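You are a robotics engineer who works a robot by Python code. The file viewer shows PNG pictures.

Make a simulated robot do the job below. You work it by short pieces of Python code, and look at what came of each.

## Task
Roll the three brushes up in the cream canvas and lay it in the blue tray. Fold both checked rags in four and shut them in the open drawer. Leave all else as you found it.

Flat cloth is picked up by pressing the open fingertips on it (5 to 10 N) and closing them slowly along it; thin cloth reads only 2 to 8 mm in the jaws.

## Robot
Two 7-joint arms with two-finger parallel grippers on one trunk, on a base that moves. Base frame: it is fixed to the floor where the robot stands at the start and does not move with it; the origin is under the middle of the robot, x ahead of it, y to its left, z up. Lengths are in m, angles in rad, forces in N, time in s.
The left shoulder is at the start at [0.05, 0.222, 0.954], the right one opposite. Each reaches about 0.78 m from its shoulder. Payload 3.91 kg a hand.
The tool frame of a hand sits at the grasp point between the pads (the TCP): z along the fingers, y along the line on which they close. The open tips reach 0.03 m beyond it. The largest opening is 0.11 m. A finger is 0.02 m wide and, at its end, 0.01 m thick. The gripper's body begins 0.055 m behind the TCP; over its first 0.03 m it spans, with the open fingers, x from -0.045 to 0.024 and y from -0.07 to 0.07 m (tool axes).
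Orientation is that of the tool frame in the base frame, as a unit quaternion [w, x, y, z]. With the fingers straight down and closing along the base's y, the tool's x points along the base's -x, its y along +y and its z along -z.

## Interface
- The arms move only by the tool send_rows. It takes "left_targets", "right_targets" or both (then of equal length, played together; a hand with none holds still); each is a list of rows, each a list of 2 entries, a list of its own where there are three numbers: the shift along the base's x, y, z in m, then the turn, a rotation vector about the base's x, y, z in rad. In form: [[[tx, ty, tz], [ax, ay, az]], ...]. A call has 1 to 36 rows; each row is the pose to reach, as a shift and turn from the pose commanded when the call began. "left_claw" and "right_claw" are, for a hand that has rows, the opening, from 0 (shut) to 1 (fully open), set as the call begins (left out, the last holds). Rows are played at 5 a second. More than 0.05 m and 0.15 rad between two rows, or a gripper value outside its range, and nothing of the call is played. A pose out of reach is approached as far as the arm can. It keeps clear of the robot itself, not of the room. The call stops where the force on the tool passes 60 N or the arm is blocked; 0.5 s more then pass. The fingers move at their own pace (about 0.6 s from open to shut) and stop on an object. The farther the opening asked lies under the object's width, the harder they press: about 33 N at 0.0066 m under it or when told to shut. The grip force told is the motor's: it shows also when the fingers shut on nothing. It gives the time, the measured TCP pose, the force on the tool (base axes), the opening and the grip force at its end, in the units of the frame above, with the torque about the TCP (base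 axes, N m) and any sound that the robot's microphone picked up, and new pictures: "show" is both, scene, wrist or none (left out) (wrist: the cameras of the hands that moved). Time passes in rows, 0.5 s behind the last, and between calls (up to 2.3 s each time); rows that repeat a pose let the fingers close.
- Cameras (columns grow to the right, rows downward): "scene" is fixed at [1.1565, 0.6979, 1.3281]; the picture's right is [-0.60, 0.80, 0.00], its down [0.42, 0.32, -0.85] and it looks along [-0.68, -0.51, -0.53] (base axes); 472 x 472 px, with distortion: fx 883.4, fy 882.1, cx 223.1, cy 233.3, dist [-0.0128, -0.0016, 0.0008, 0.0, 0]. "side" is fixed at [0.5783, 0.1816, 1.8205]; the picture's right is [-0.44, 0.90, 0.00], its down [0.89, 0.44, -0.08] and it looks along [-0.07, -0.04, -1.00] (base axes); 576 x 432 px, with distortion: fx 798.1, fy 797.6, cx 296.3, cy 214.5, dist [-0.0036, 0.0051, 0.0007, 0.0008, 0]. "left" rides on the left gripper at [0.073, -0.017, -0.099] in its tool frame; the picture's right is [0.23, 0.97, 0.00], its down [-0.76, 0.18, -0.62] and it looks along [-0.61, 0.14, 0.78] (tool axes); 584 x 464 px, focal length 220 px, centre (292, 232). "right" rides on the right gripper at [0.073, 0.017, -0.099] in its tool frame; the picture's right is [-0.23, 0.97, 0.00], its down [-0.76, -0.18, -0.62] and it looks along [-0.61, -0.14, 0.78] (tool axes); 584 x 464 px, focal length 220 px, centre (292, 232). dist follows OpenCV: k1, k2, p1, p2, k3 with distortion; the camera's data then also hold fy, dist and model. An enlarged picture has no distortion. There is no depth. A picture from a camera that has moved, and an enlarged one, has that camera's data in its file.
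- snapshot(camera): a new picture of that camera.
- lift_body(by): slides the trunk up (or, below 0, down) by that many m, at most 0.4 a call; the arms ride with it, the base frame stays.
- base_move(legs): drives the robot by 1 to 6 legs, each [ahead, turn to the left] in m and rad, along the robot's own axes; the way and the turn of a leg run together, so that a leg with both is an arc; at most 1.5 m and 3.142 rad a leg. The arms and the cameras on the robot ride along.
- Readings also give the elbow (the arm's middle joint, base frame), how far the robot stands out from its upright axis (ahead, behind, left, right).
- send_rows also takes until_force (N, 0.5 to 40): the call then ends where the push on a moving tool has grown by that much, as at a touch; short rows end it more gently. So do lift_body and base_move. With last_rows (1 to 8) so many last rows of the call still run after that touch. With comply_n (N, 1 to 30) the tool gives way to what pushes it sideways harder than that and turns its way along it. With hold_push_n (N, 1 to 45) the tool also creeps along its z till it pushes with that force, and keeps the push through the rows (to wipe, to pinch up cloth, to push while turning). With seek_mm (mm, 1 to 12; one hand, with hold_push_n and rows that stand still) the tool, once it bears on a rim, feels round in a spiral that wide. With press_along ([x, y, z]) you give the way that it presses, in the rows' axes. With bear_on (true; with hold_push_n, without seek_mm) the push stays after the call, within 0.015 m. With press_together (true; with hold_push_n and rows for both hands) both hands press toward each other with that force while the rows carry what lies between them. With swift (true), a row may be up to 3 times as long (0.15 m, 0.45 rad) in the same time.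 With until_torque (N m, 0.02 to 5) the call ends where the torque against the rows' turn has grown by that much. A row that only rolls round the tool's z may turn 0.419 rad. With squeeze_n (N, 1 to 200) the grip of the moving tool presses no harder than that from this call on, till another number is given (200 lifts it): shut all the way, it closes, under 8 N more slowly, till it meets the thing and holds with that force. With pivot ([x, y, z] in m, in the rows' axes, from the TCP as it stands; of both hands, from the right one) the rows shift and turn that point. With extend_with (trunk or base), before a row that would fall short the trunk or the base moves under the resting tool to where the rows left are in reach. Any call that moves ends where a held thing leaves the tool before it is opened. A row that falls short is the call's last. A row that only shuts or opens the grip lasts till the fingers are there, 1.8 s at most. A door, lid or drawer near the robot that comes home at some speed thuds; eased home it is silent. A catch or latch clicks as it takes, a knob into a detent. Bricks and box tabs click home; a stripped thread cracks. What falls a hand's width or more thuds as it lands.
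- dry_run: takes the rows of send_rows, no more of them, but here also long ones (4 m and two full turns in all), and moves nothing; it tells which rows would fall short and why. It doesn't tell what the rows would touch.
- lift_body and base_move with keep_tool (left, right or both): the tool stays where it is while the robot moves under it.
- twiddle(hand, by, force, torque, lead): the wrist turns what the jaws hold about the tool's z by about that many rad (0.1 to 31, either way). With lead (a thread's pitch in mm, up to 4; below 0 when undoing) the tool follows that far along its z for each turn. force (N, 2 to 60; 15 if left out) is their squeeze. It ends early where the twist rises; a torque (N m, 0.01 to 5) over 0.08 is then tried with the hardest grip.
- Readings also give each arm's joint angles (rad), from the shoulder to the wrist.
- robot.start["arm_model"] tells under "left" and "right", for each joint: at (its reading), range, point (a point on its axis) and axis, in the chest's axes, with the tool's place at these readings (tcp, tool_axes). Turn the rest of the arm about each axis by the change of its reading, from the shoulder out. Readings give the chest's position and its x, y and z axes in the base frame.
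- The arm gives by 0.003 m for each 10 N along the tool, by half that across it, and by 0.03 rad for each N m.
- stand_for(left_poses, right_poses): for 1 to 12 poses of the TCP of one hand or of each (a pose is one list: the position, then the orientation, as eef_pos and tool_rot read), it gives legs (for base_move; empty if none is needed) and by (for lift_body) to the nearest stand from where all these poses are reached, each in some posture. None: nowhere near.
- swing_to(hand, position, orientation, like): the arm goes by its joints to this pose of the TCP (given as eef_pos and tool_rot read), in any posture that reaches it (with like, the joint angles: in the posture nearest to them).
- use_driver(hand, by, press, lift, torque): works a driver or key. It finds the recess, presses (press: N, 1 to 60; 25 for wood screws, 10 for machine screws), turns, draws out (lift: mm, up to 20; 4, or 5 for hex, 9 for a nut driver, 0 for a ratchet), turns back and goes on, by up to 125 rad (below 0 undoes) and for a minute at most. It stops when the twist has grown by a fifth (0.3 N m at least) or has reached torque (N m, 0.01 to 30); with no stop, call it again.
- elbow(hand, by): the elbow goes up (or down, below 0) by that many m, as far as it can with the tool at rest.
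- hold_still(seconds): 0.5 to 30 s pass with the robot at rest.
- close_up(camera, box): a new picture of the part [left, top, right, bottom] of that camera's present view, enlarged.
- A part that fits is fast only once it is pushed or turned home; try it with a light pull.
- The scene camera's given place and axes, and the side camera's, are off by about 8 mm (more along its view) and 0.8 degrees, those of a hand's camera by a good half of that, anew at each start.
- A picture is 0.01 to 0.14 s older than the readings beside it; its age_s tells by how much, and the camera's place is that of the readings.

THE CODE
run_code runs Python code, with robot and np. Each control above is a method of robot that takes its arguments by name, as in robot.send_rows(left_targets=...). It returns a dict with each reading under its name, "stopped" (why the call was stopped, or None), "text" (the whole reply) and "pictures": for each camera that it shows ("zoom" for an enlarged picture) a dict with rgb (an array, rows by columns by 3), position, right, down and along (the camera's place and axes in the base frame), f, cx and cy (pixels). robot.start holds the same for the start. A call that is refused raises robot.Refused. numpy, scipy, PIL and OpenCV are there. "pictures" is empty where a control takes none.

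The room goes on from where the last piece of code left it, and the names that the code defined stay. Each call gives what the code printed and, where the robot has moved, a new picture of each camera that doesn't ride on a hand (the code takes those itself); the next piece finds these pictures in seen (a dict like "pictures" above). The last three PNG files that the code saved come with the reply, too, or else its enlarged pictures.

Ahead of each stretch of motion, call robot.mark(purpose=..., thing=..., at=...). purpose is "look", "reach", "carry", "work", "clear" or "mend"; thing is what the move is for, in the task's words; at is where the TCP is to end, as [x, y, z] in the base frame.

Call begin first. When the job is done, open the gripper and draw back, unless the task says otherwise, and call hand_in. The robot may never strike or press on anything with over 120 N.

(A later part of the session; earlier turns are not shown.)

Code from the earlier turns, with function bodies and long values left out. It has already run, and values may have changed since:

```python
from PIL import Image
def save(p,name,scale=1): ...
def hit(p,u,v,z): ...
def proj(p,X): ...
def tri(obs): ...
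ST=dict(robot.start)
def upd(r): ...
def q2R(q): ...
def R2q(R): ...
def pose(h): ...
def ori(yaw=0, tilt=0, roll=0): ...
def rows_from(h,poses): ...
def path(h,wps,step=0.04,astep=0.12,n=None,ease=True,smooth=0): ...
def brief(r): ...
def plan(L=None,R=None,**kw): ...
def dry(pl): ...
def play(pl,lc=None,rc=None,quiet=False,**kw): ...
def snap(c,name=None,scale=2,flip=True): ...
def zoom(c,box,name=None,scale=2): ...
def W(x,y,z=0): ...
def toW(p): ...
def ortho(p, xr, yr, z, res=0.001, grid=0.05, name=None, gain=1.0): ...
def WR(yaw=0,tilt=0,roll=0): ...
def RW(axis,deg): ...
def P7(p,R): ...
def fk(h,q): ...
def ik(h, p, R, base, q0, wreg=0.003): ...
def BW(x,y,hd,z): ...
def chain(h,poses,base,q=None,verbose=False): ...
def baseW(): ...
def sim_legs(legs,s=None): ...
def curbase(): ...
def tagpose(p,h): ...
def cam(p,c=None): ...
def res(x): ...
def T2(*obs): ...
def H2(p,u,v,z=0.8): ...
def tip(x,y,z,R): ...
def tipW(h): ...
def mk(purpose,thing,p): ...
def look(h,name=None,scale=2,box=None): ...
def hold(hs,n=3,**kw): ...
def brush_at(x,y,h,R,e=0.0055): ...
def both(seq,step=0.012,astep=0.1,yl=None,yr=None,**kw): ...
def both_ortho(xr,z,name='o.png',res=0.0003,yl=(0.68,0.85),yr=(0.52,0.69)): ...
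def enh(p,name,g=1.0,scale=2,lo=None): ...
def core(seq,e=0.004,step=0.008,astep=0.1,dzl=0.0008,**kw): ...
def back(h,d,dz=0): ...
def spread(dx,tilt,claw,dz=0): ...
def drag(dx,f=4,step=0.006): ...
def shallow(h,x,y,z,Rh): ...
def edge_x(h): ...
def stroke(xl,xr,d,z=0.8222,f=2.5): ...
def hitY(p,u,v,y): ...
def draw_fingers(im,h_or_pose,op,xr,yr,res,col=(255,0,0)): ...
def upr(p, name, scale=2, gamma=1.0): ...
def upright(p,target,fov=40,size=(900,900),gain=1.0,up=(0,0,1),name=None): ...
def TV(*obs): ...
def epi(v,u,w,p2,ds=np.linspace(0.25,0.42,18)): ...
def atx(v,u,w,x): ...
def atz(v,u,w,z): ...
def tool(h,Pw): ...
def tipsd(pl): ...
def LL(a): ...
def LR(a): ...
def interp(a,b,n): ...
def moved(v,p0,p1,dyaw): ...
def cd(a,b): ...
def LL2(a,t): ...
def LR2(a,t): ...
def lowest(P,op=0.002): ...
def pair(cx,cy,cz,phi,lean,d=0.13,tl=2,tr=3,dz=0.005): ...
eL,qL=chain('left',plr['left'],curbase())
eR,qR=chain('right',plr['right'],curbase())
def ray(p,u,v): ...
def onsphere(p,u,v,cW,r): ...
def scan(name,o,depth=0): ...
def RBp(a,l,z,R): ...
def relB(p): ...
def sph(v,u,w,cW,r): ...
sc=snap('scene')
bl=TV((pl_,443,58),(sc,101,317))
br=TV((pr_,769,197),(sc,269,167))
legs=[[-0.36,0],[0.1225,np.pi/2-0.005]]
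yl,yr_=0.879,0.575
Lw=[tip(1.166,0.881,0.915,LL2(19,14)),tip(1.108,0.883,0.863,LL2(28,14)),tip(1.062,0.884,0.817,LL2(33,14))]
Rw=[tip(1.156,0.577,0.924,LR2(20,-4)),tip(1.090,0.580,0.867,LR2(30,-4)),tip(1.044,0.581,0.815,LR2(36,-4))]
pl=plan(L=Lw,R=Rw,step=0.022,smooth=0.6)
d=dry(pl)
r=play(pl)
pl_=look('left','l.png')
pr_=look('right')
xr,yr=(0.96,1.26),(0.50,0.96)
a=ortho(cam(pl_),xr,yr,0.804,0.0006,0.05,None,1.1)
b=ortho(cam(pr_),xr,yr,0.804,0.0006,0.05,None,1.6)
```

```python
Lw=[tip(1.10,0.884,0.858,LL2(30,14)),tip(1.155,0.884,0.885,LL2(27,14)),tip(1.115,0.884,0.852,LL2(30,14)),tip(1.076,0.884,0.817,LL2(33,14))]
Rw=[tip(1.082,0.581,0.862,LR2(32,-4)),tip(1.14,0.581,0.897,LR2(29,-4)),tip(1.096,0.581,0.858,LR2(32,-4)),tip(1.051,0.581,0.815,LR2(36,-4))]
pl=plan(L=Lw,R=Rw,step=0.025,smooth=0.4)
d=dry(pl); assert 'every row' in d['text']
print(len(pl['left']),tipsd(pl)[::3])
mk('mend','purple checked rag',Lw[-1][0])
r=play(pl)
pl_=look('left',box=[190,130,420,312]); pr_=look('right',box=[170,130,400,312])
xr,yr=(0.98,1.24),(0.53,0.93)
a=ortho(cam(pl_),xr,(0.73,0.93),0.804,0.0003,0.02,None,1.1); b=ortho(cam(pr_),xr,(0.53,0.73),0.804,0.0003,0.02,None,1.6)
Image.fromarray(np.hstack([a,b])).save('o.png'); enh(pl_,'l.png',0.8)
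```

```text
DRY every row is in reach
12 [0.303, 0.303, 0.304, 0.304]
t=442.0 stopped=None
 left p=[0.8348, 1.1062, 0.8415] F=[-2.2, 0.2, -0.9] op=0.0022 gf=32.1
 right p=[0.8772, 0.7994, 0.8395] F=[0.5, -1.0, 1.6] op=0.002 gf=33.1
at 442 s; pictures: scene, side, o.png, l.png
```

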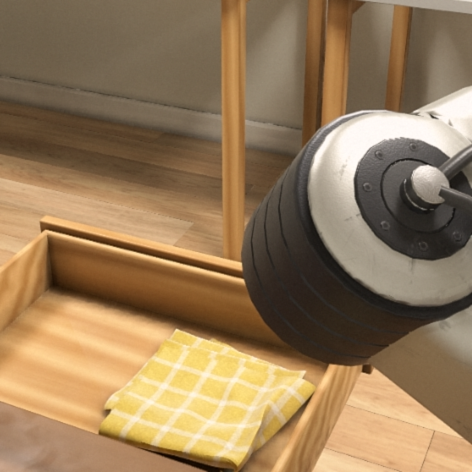

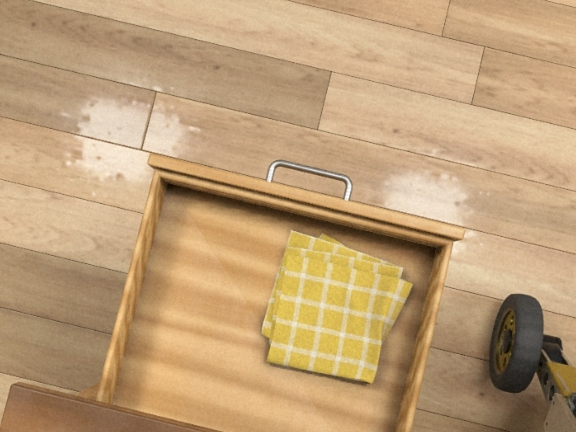

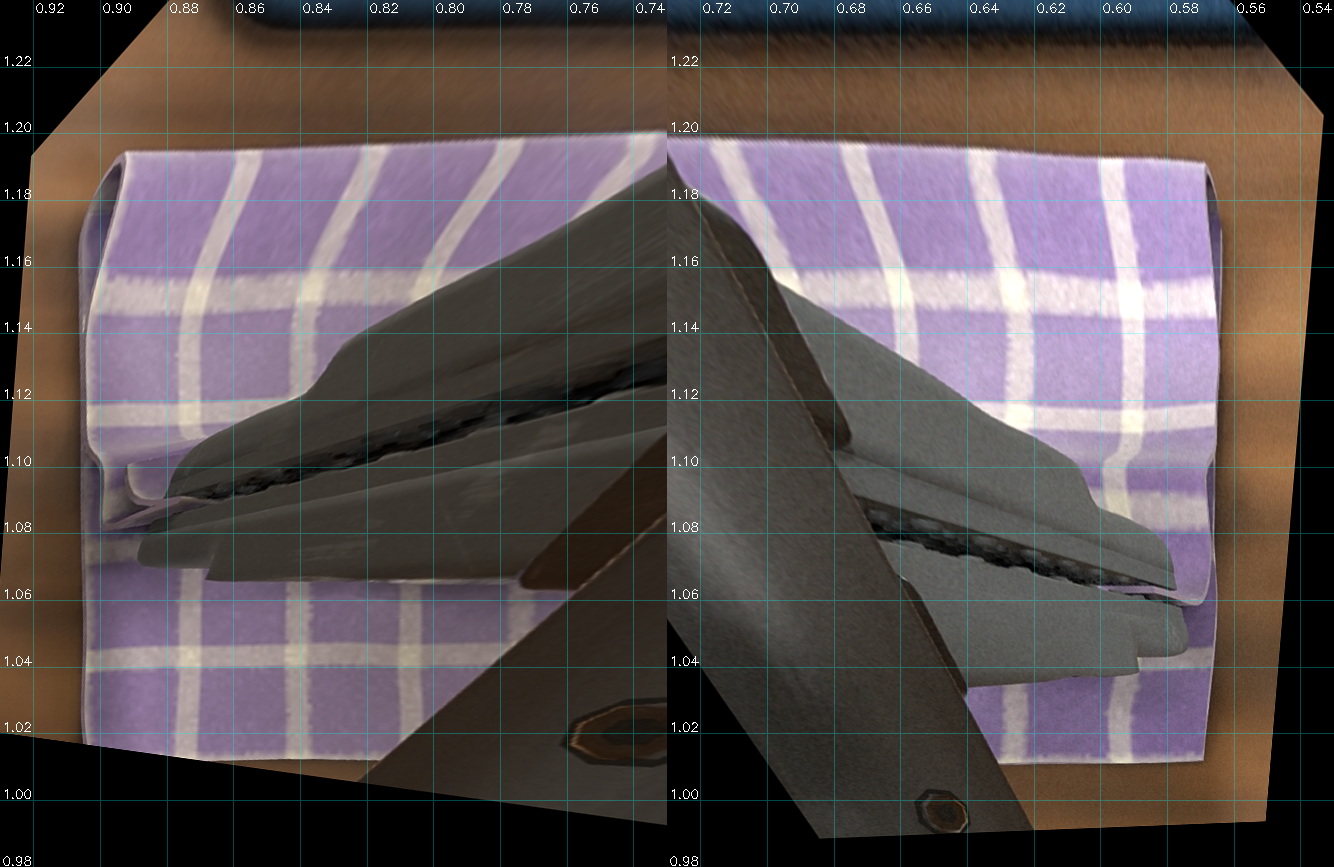

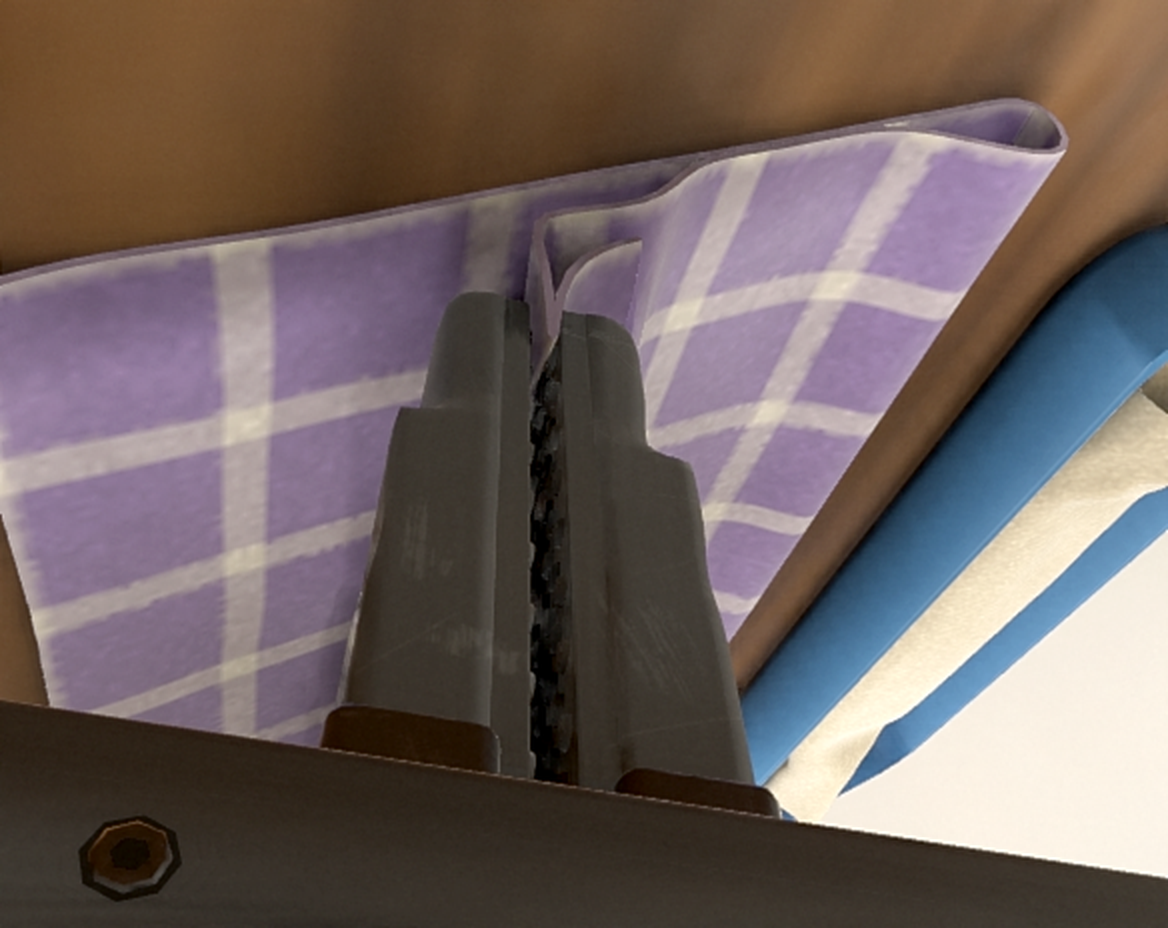

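```python
bl=back('left',0.018,0.001); bl2=back('left',0.05,0.0); br=back('right',0.018,0.002); br2=back('right',0.05,0.003)
pl=plan(L=[bl,bl2],R=[br,br2],step=0.014)
for h in pl: pl[h]=[pose(h)]*2+pl[h]
d=dry(pl); assert 'every row' in d['text']
mk('clear','purple checked rag',bl2[0])
r=play(pl,lc=0.018/0.11,rc=0.016/0.11,squeeze_n=200)
pl_=look('left',box=[190,100,420,282]); pr_=look('right',box=[170,100,400,282])
xr,yr=(0.98,1.24),(0.53,0.93)
a=ortho(cam(pl_),xr,(0.73,0.93),0.804,0.0003,0.02,None,1.1); b=ortho(cam(pr_),xr,(0.53,0.73),0.804,0.0003,0.02,None,1.6)
Image.fromarray(np.hstack([a,b])).save('o.png'); enh(pl_,'l.png',0.8); enh(pr_,'r.png',0.7)
```

```text
DRY every row is in reach
t=449.5 stopped=None
 left p=[0.8056, 1.1126, 0.8825] F=[-1.0, -0.3, -0.8] op=0.0182 gf=0.0
 right p=[0.8475, 0.7962, 0.8827] F=[0.6, -0.8, 1.9] op=0.0158 gf=0.0
at 450 s; pictures: scene, side, o.png, l.png, r.png
```

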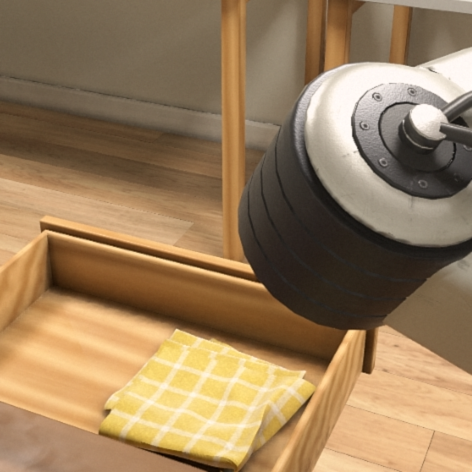

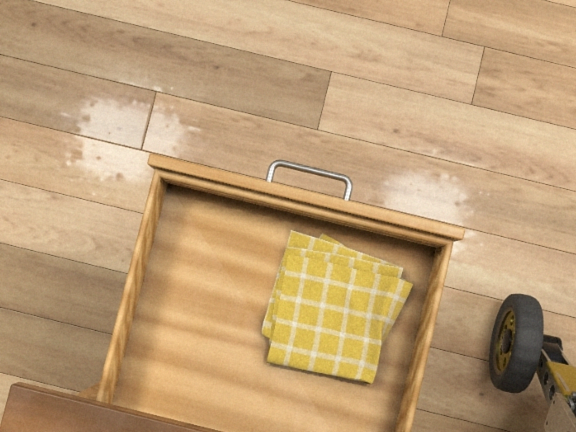

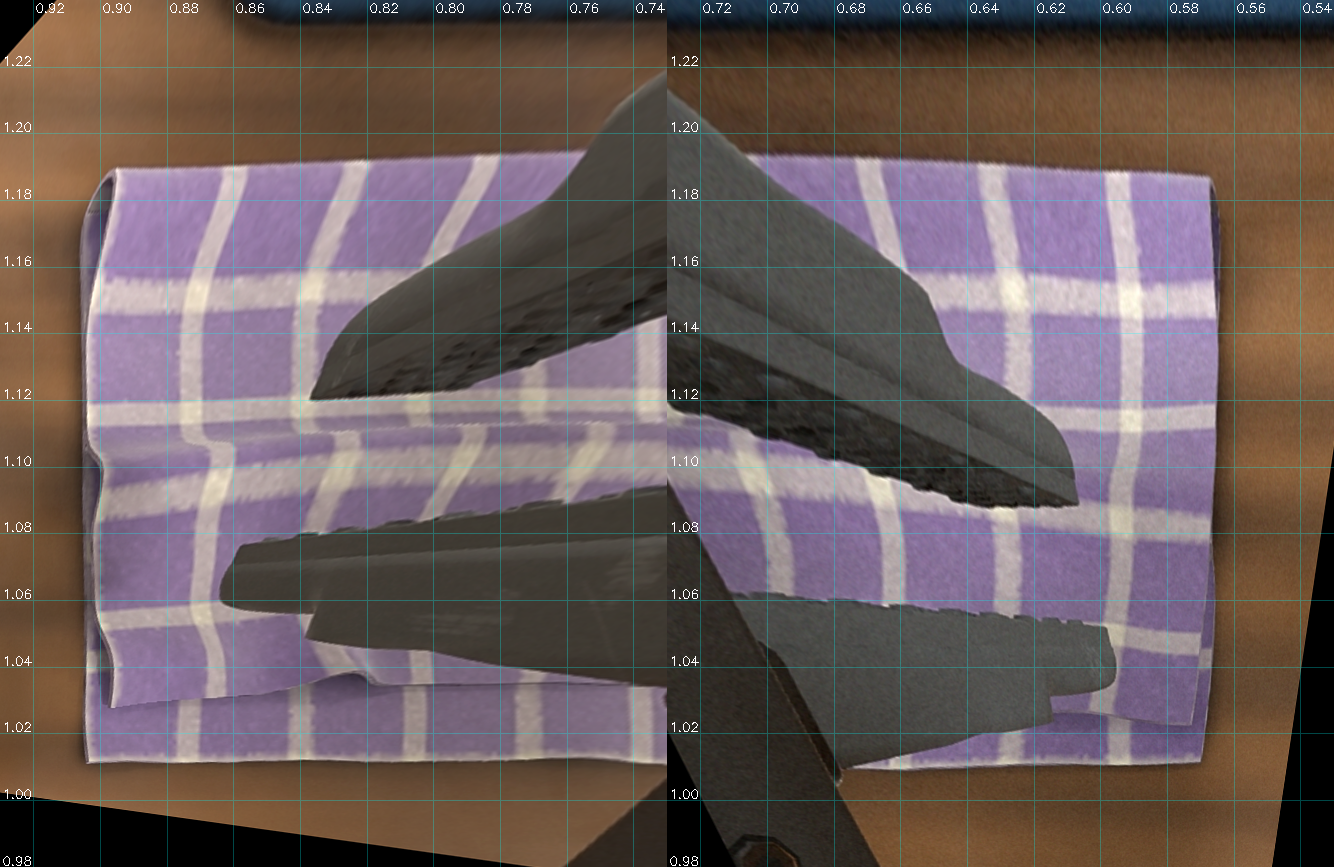

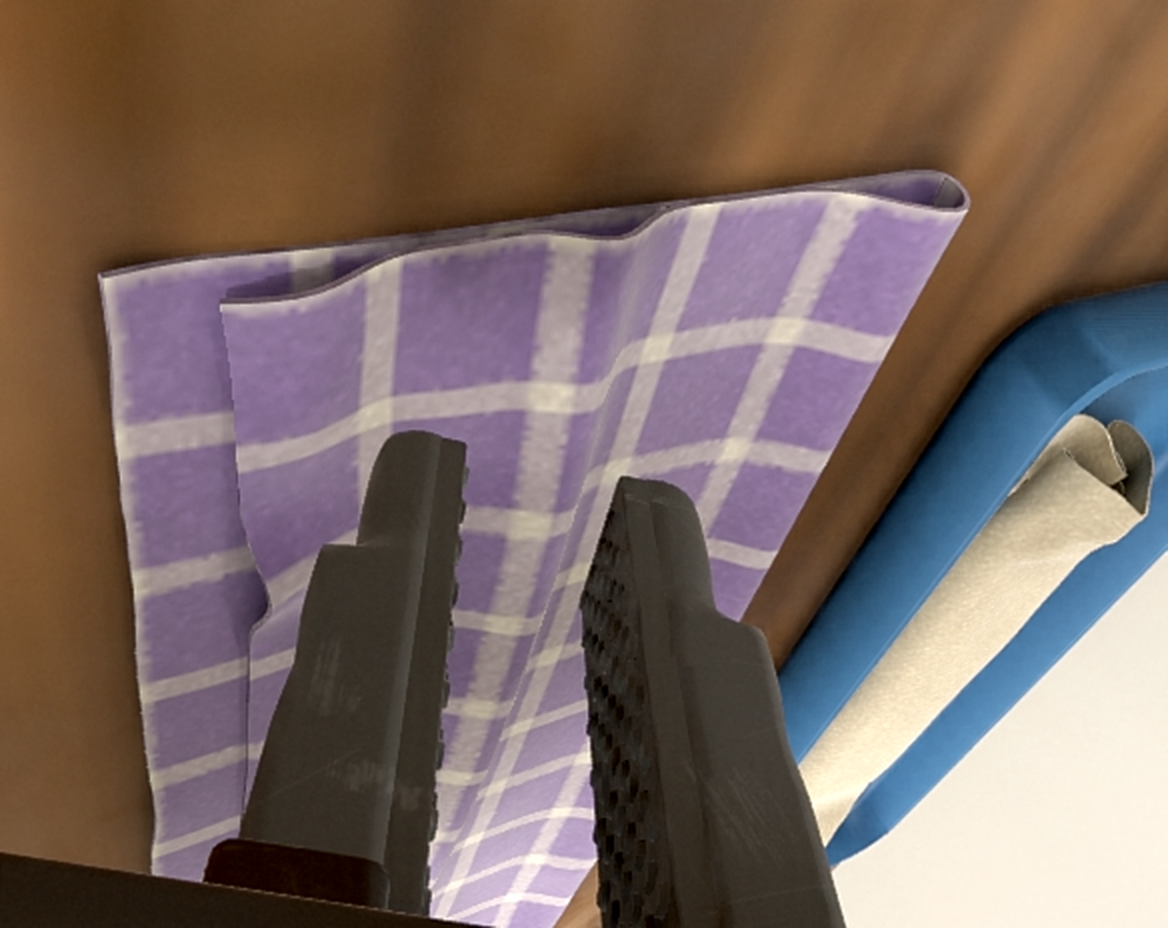

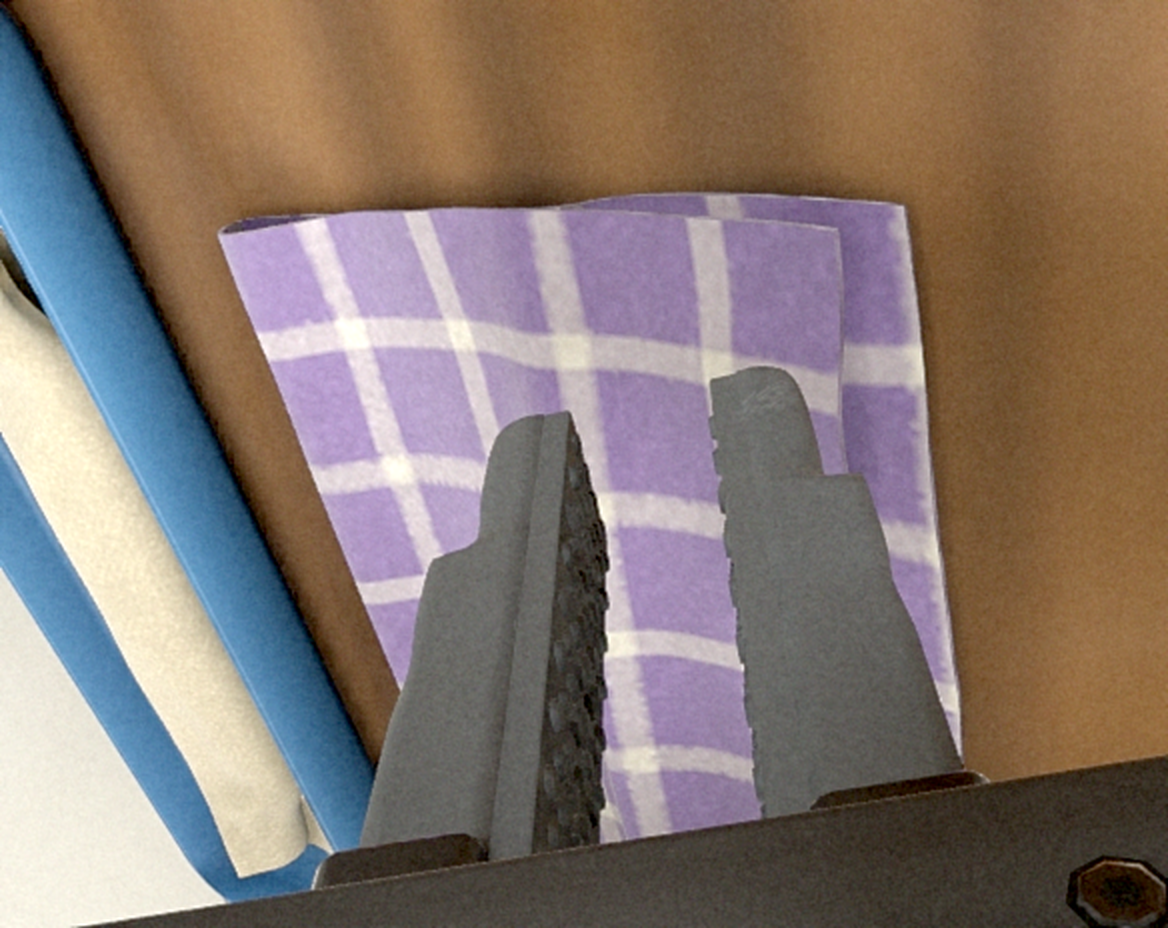

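```python
RLp=WR(-180,4); RRp=WR(0,6)
Lw=[tip(1.07,0.875,0.888,RW('y',-17)*WR(-110,8)),tip(1.145,0.80,0.89,WR(-158,5)),tip(1.158,0.7355,0.855,RLp)]
Rw=[tip(1.02,0.61,0.885,RW('y',-22)*WR(65,0)),tip(1.025,0.69,0.885,WR(20,8)),tip(1.030,0.7355,0.855,RRp)]
pl=plan(L=Lw,R=Rw,step=0.035,astep=0.13,smooth=1)
d=dry(pl); assert 'every row' in d['text']
print(len(pl['left']),tipsd(pl))
mk('reach','purple checked rag',tip(1.032,0.7355,0.803,RRp)[0])
r=play(pl,lc=0.042/0.11,rc=0.042/0.11)
Lz=look('left',box=[215,85,385,220]); Rz=look('right',box=[215,85,385,220]); pr_=look('right'); enh(pr_,'r.png',0.7)
xr,yr=(0.99,1.08),(0.68,0.79)
im=ortho(cam(Rz),xr,yr,0.802,0.00013,0.01,gain=1.6); draw_fingers(im,tip(1.031,0.7355,0.803,RRp),0.042,xr,yr,0.00013); Image.fromarray(im).save('o.png')
xr,yr=(1.11,1.20),(0.68,0.79)
im=ortho(cam(Lz),xr,yr,0.806,0.00013,0.01,gain=1.1); draw_fingers(im,tip(1.157,0.7355,0.803,RLp),0.042,xr,yr,0.00013); Image.fromarray(im).save('o2.png')
```

```text
DRY every row is in reach
15 [0.307, 0.296, 0.285, 0.273, 0.257, 0.239, 0.221, 0.205, 0.19, 0.177, 0.165, 0.15, 0.135, 0.128, 0.128]
t=453.0 stopped=None
 left p=[0.9668, 0.9756, 0.8845] F=[-1.2, -0.7, 0.3] op=0.0421 gf=0.1
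 right p=[0.8373, 0.946, 0.8854] F=[0.3, -0.6, 0.7] op=0.0419 gf=0.0
at 453 s; pictures: scene, side, r.png, o.png, o2.png
```

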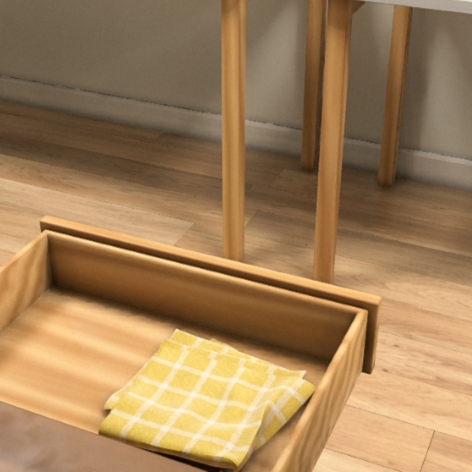

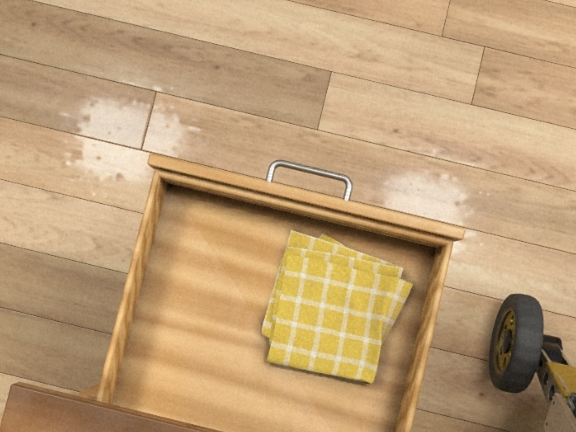

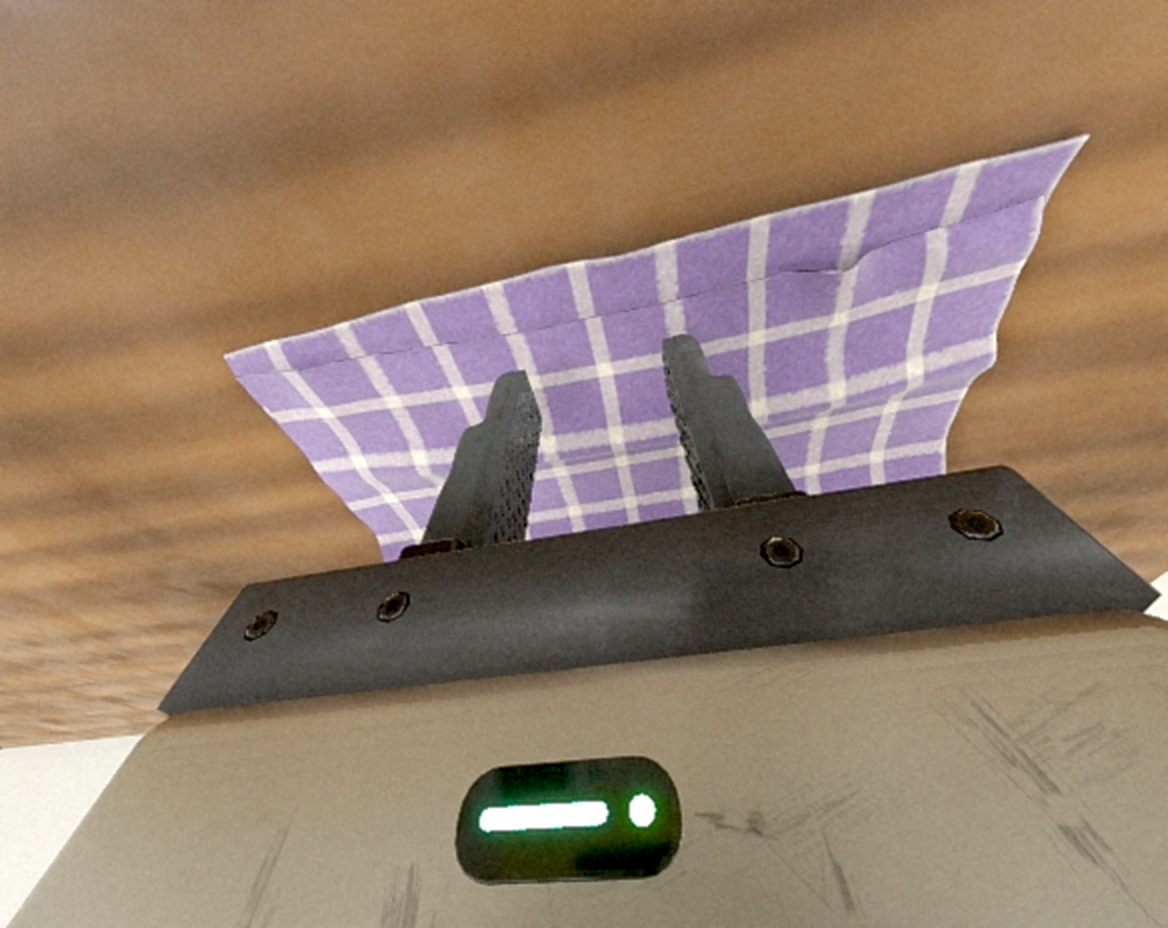

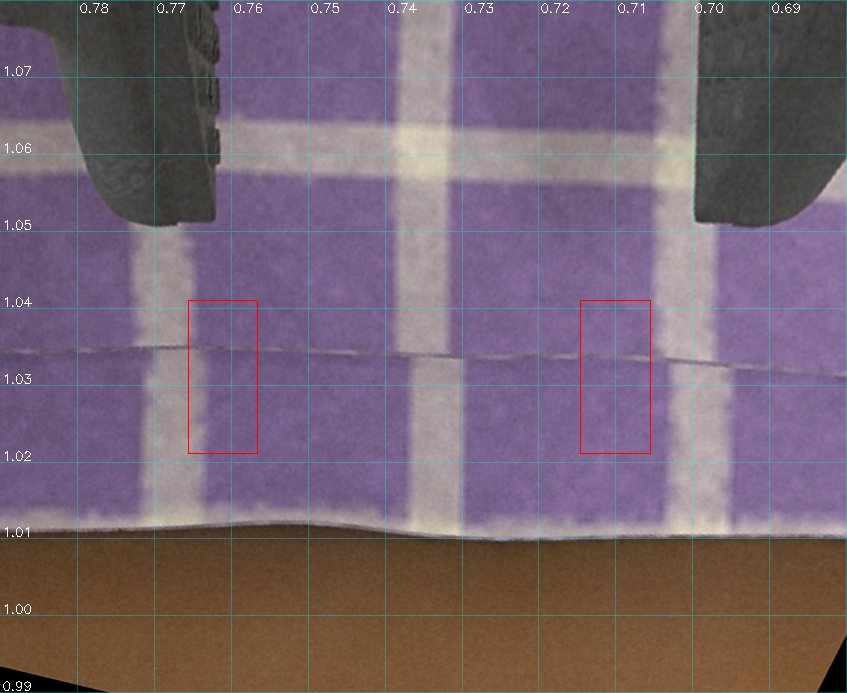

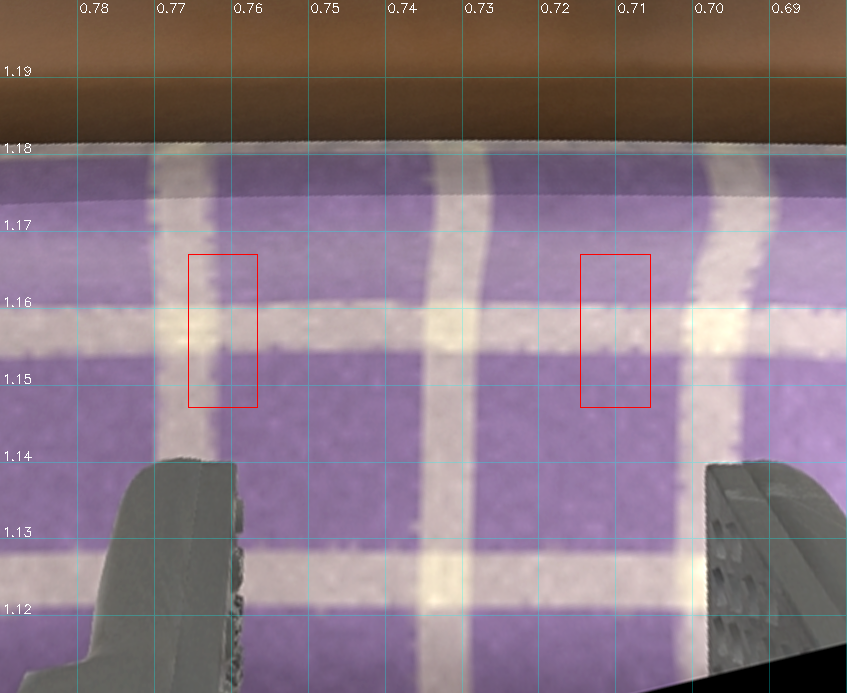

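```python
RRp=WR(0,5.5)
Lw=[tip(1.157,0.734,0.8045,RLp)]; Rw=[tip(1.033,0.7355,0.8038,RRp)]
pl=plan(L=Lw,R=Rw,step=0.016)
d=dry(pl); assert 'every row' in d['text']
mk('reach','purple checked rag',Rw[-1][0]); r=play(pl,quiet=True)
r=hold(['left','right'],3,hold_push_n=8); print(tipW('left'),tipW('right'))
r=hold(['left','right'],8,lc=0,rc=0,hold_push_n=8,squeeze_n=25); print(tipW('left'),tipW('right'))
z=look('right',box=[235,120,355,215]); enh(z,'r.png',0.7); z=look('left',box=[215,115,375,242]); enh(z,'l.png',0.8)
```

```text
DRY every row is in reach
t=455.2 stopped=None
 left p=[0.9658, 0.9736, 0.8329] F=[-2.5, -1.2, 8.5] op=0.0419 gf=0.2
 right p=[0.8396, 0.9468, 0.8321] F=[-0.3, -2.4, 8.5] op=0.0419 gf=0.1
[1.1568 0.7335 0.803 ] [1.0327 0.7354 0.8022]
t=458.2 stopped=None
 left p=[0.9665, 0.9736, 0.8325] F=[-1.4, 0.3, 8.9] op=0.004 gf=28.4
 right p=[0.8398, 0.9474, 0.8321] F=[0.1, -0.9, 7.8] op=0.0036 gf=32.2
[1.1577 0.7333 0.8026] [1.0331 0.736  0.8022]
at 458 s; pictures: scene, side, r.png, l.png
```

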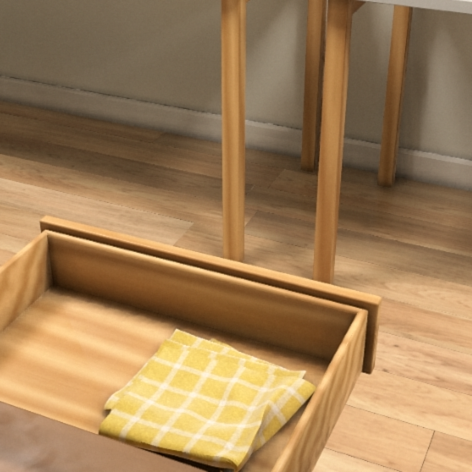

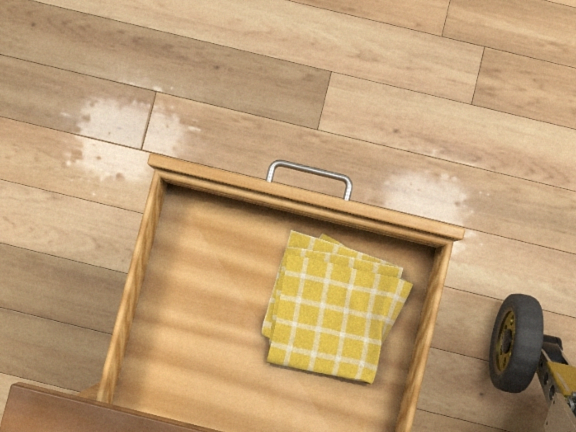

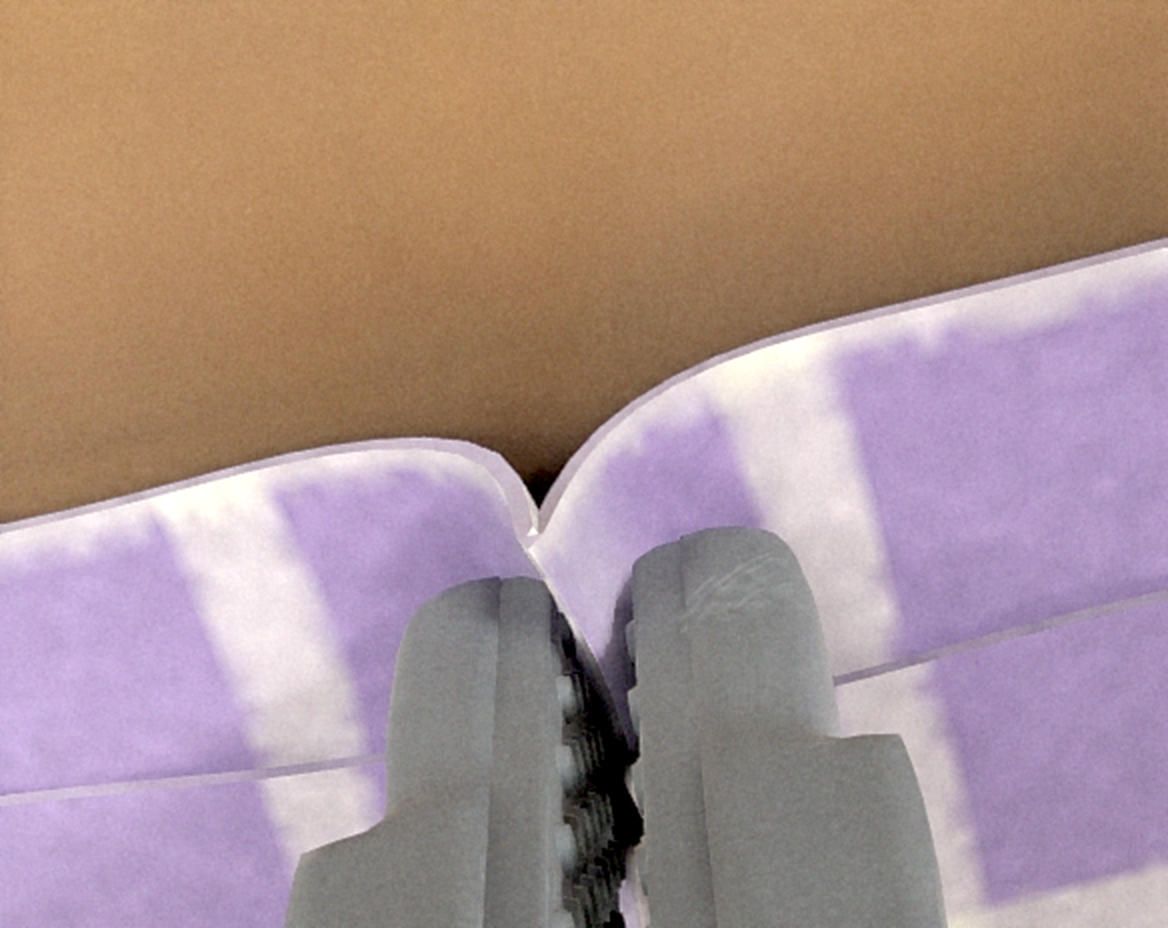

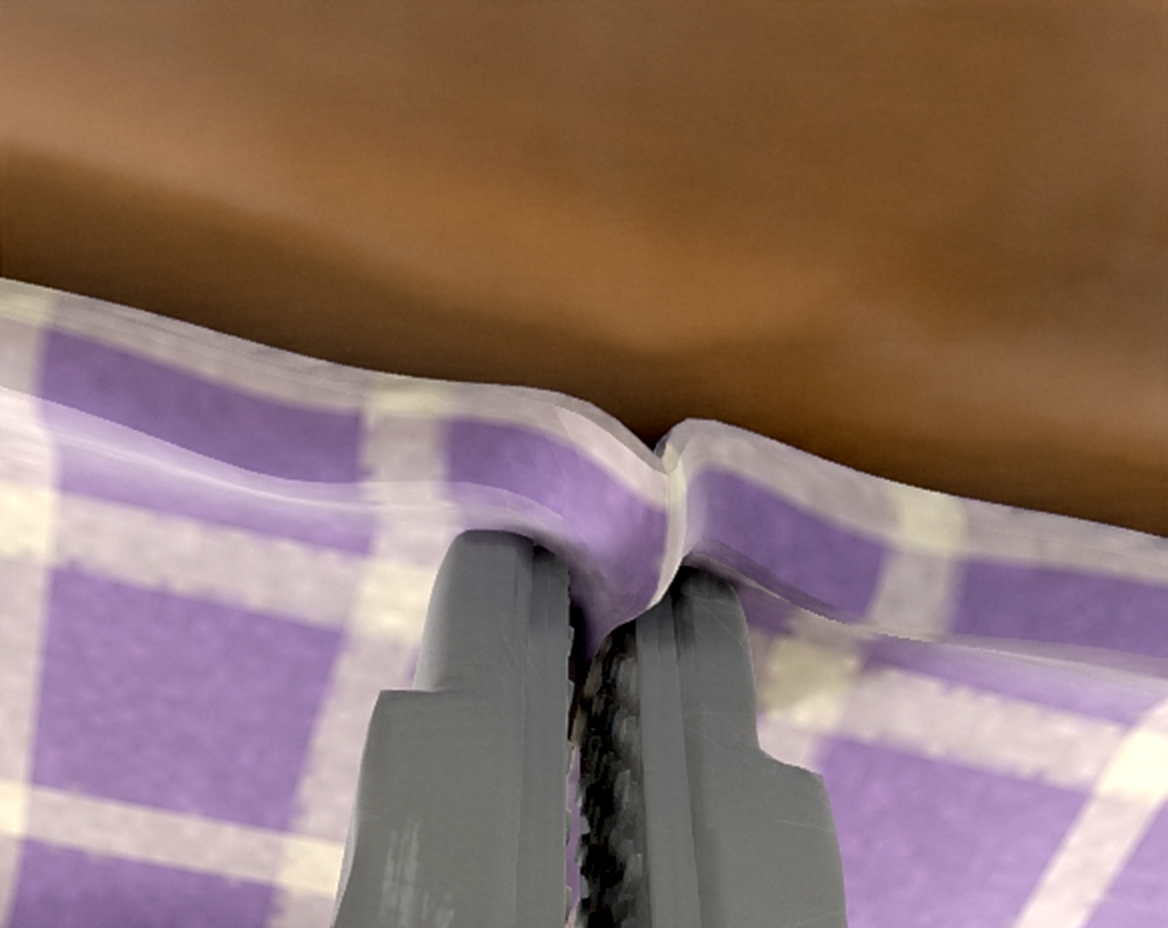

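```python
L=[tip(1.158,0.7345,0.86,WR(-180,4)),tip(1.156,0.734,0.96,WR(-180,3)),tip(1.148,0.732,1.015,WR(-180,3))]
Rr=[tip(1.033,0.7355,0.859,WR(0,5.5)),tip(1.030,0.734,0.959,WR(0,5)),tip(1.022,0.732,1.014,WR(0,5))]
pl=plan(L=L,R=Rr,step=0.022,smooth=1)
d=dry(pl); assert 'every row' in d['text']
mk('work','purple checked rag',Rr[-1][0])
r=play(pl)
pl_=look('left','l.png'); pr_=look('right'); enh(pr_,'r.png',0.7)
sd=zoom('side',[90,140,470,425])
im=ortho(sd,(0.48,0.84),(-0.2,0.28),0.676,0.0005,0.05,'o.png')
for bs in [(0.58,0.435,-90,1.153),(0.58,0.435,-90,1.10),(0.60,0.42,-90,1.153)]:
  for ln in (0,6,-8):
    lay=[pair(0.635,0.05,1.03,0,10,d=0.126),pair(0.635,0.11,0.86,0,0,d=0.126),pair(0.635,0.0,0.78,0,0,d=0.126),pair(0.635,-0.12,0.688,0,ln,d=0.126)]
    b=BW(*bs); e1,q1=chain('left',[a for a,_ in lay],b,qL); e2,q2=chain('right',[c for _,c in lay],b,qR); print(bs,ln,e1,e2,round(q1[3],2),round(q2[3],2))
```

```text
DRY every row is in reach
t=460.9 stopped=None
 left p=[0.9566, 0.9705, 1.0395] F=[-3.1, -1.9, -0.7] op=0.004 gf=28.3
 right p=[0.8303, 0.9408, 1.0417] F=[1.3, -0.7, 0.7] op=0.0034 gf=31.5
(0.58, 0.435, -90, 1.153) 0 [0, 0, 0, 0] [0, 0, 0, 12] 0.65 0.16
(0.58, 0.435, -90, 1.153) 6 [0, 0, 0, 0] [0, 0, 0, 1] 0.86 0.47
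(0.58, 0.435, -90, 1.153) -8 [0, 0, 0, 10] [0, 0, 0, 40] 0.16 0.14
(0.58, 0.435, -90, 1.1) 0 [0, 0, 0, 0] [0, 0, 0, 1] 0.87 0.5
(0.58, 0.435, -90, 1.1) 6 [0, 0, 0, 0] [0, 0, 0, 0] 1.05 0.77
(0.58, 0.435, -90, 1.1) -8 [0, 0, 0, 1] [0, 0, 0, 19] 0.52 0.15
(0.6, 0.42, -90, 1.153) 0 [0, 0, 0, 0] [0, 0, 0, 1] 0.76 0.49
(0.6, 0.42, -90, 1.153) 6 [0, 0, 0, 0] [0, 0, 0, 0] 0.95 0.75
(0.6, 0.42, -90, 1.153) -8 [0, 0, 0, 2] [0, 0, 0, 20] 0.29 0.15
at 462 s; pictures: scene, side, l.png, r.png, o.png
```

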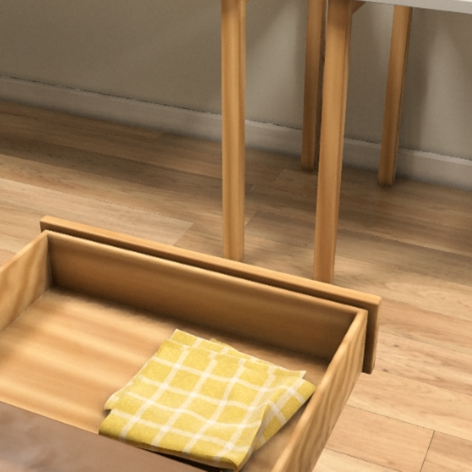

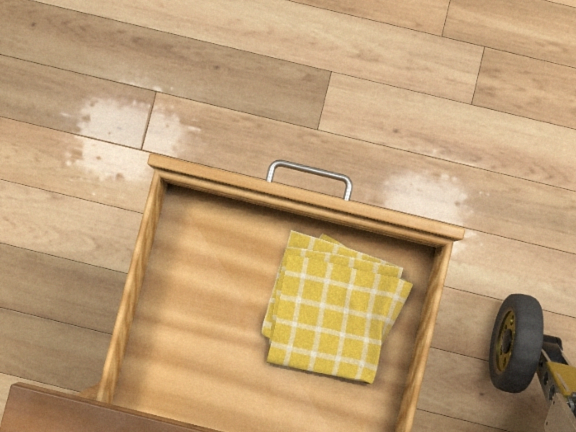

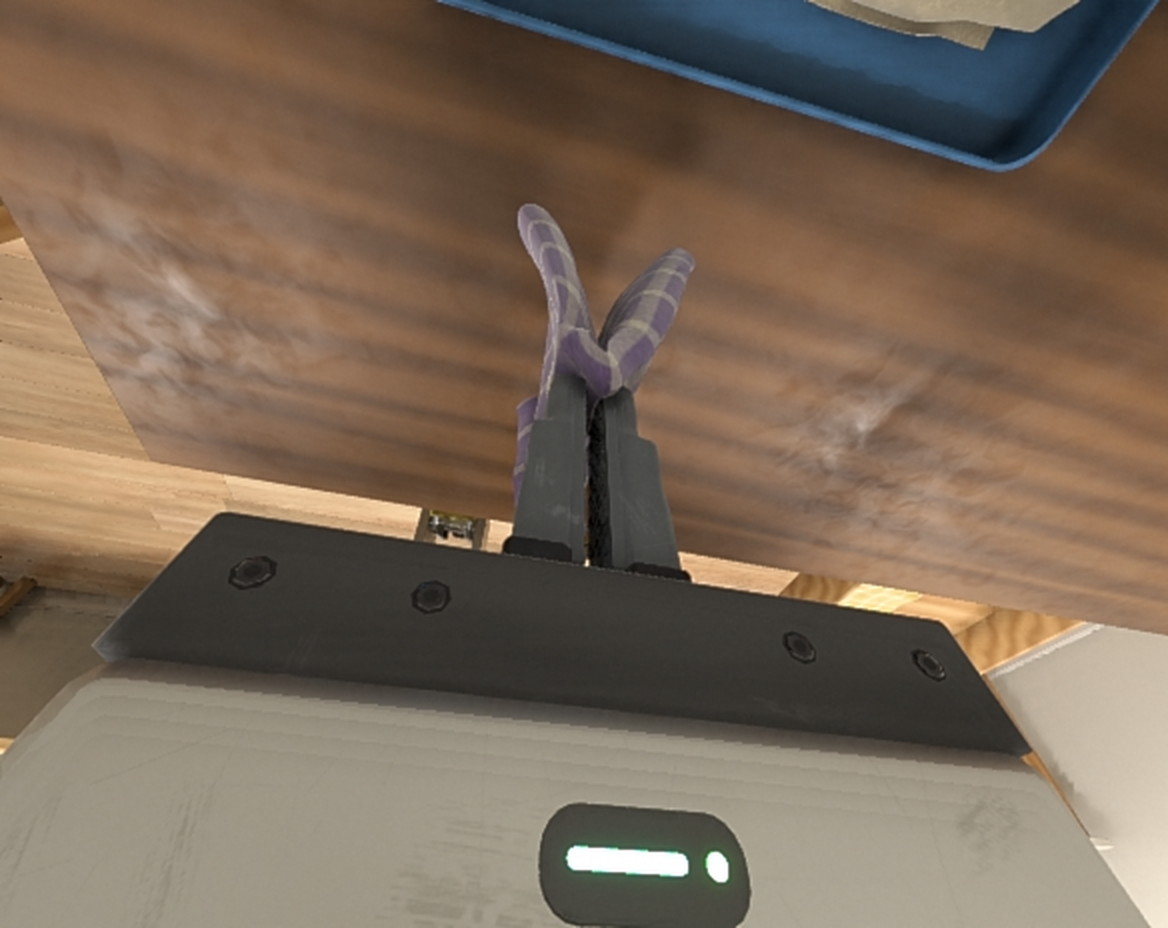

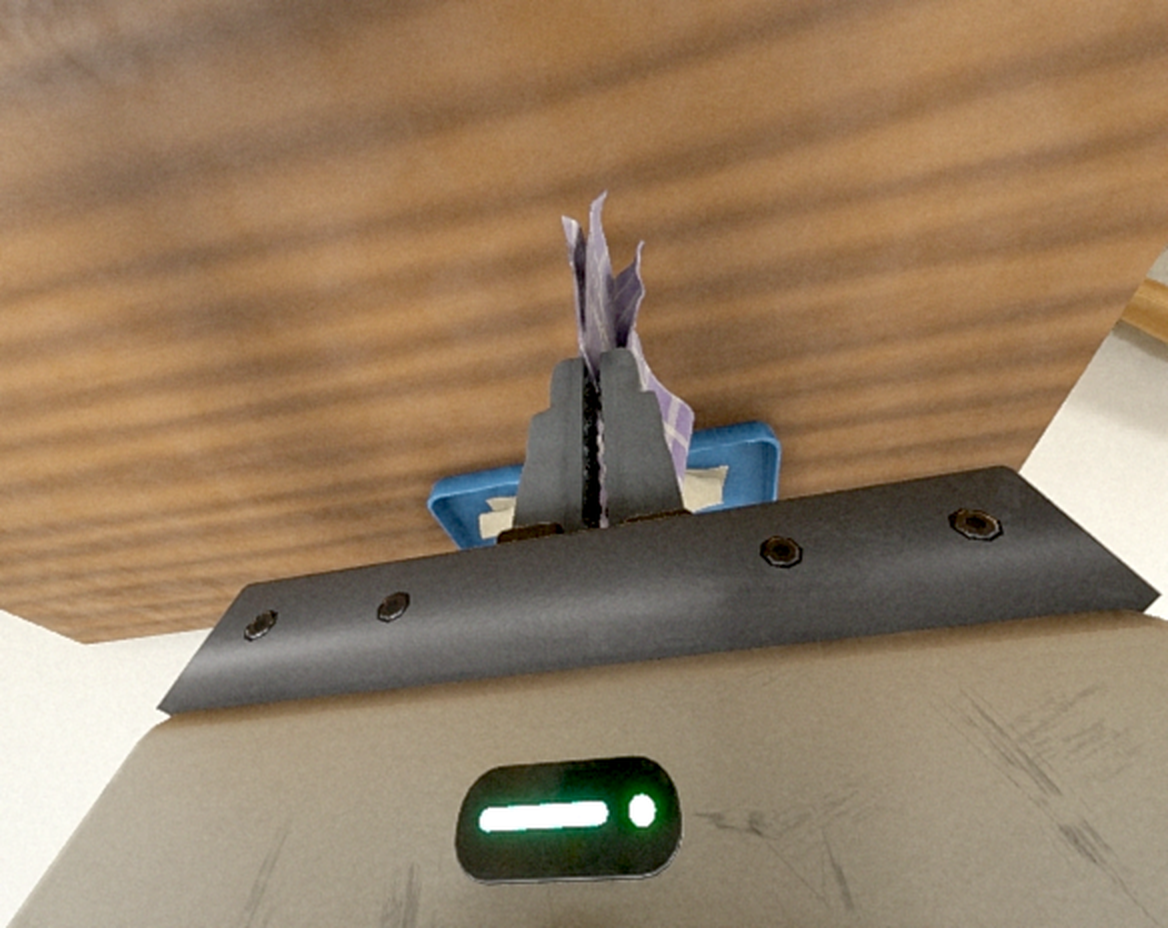

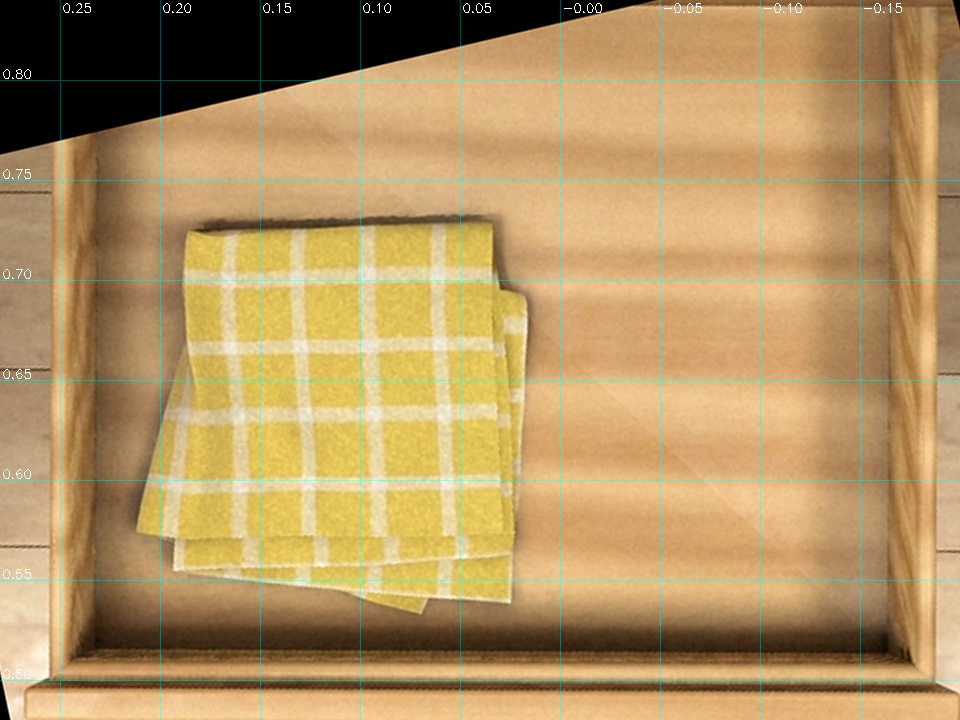

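```python
qL0=np.array(ST['left_joint angles']); qR0=np.array(ST['right_joint angles'])
lay=[pair(0.635,0.0,1.015,0,0,d=0.126,tl=3,tr=5,dz=0),pair(0.635,0.12,0.86,0,-18,d=0.126,tl=3,tr=4,dz=0),pair(0.635,0.0,0.78,0,-26,d=0.126,tl=2,tr=3,dz=0),pair(0.635,-0.12,0.69,0,-13,d=0.126,tl=2,tr=3,dz=0)]
for bs in [(0.20,-0.02,-25,1.153),(0.22,-0.02,-25,1.153),(0.22,-0.05,-20,1.153),(0.22,0.0,-35,1.153),(0.24,0.02,-35,1.153),(0.20,-0.05,-30,1.153),(0.22,-0.02,-25,1.08)]:
    b=BW(*bs); o=[]
    for h,q,k in (('left',qL0,0),('right',qR0,1)):
        seq=[lay[0][k]]+sum([interp(lay[i][k],lay[i+1][k],3) for i in range(3)],[])
        e,qq=chain(h,seq,b,q); o.append((max(e),np.round(qq,2).tolist()))
    print(bs,o)
print(ST['stands out'])
```

```text
(0.2, -0.02, -25, 1.153) [(0, [1.26, 0.1, -2.02, 0.83, 1.61, -1.24, -1.91]), (33, [1.05, 0.13, -1.73, 1.34, 1.22, -1.05, 0.85])]
(0.22, -0.02, -25, 1.153) [(0, [1.28, 0.13, -2.03, 0.95, 1.58, -1.23, -1.81]), (26, [1.04, 0.18, -1.74, 1.43, 1.17, -1.05, 0.91])]
(0.22, -0.05, -20, 1.153) [(0, [1.28, 0.1, -2.03, 0.95, 1.56, -1.23, -1.86]), (29, [1.04, 0.2, -1.76, 1.49, 1.13, -1.04, 1.05])]
(0.22, 0.0, -35, 1.153) [(0, [1.29, 0.35, -2.0, 1.13, 1.55, -1.21, -1.68]), (59, [1.0, 0.02, -1.68, 1.27, 1.19, -1.12, 0.69])]
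(0.24, 0.02, -35, 1.153) [(0, [1.29, 0.29, -2.02, 1.12, 1.56, -1.21, -1.63]), (31, [1.01, 0.12, -1.71, 1.38, 1.19, -1.1, 0.72])]
(0.2, -0.05, -30, 1.153) [(0, [1.28, 0.37, -2.0, 1.12, 1.52, -1.21, -1.78]), (90, [1.0, -0.05, -1.7, 1.21, 1.18, -1.1, 0.8])]
(0.22, -0.02, -25, 1.08) [(0, [1.44, 0.22, -2.0, 1.18, 1.62, -1.33, -1.73]), (28, [1.3, 0.2, -1.85, 1.62, 1.35, -1.04, 1.04])]
[0.6, 0.29, 0.3, 0.34]
at 462 s; pictures: none, as the robot has not moved
```

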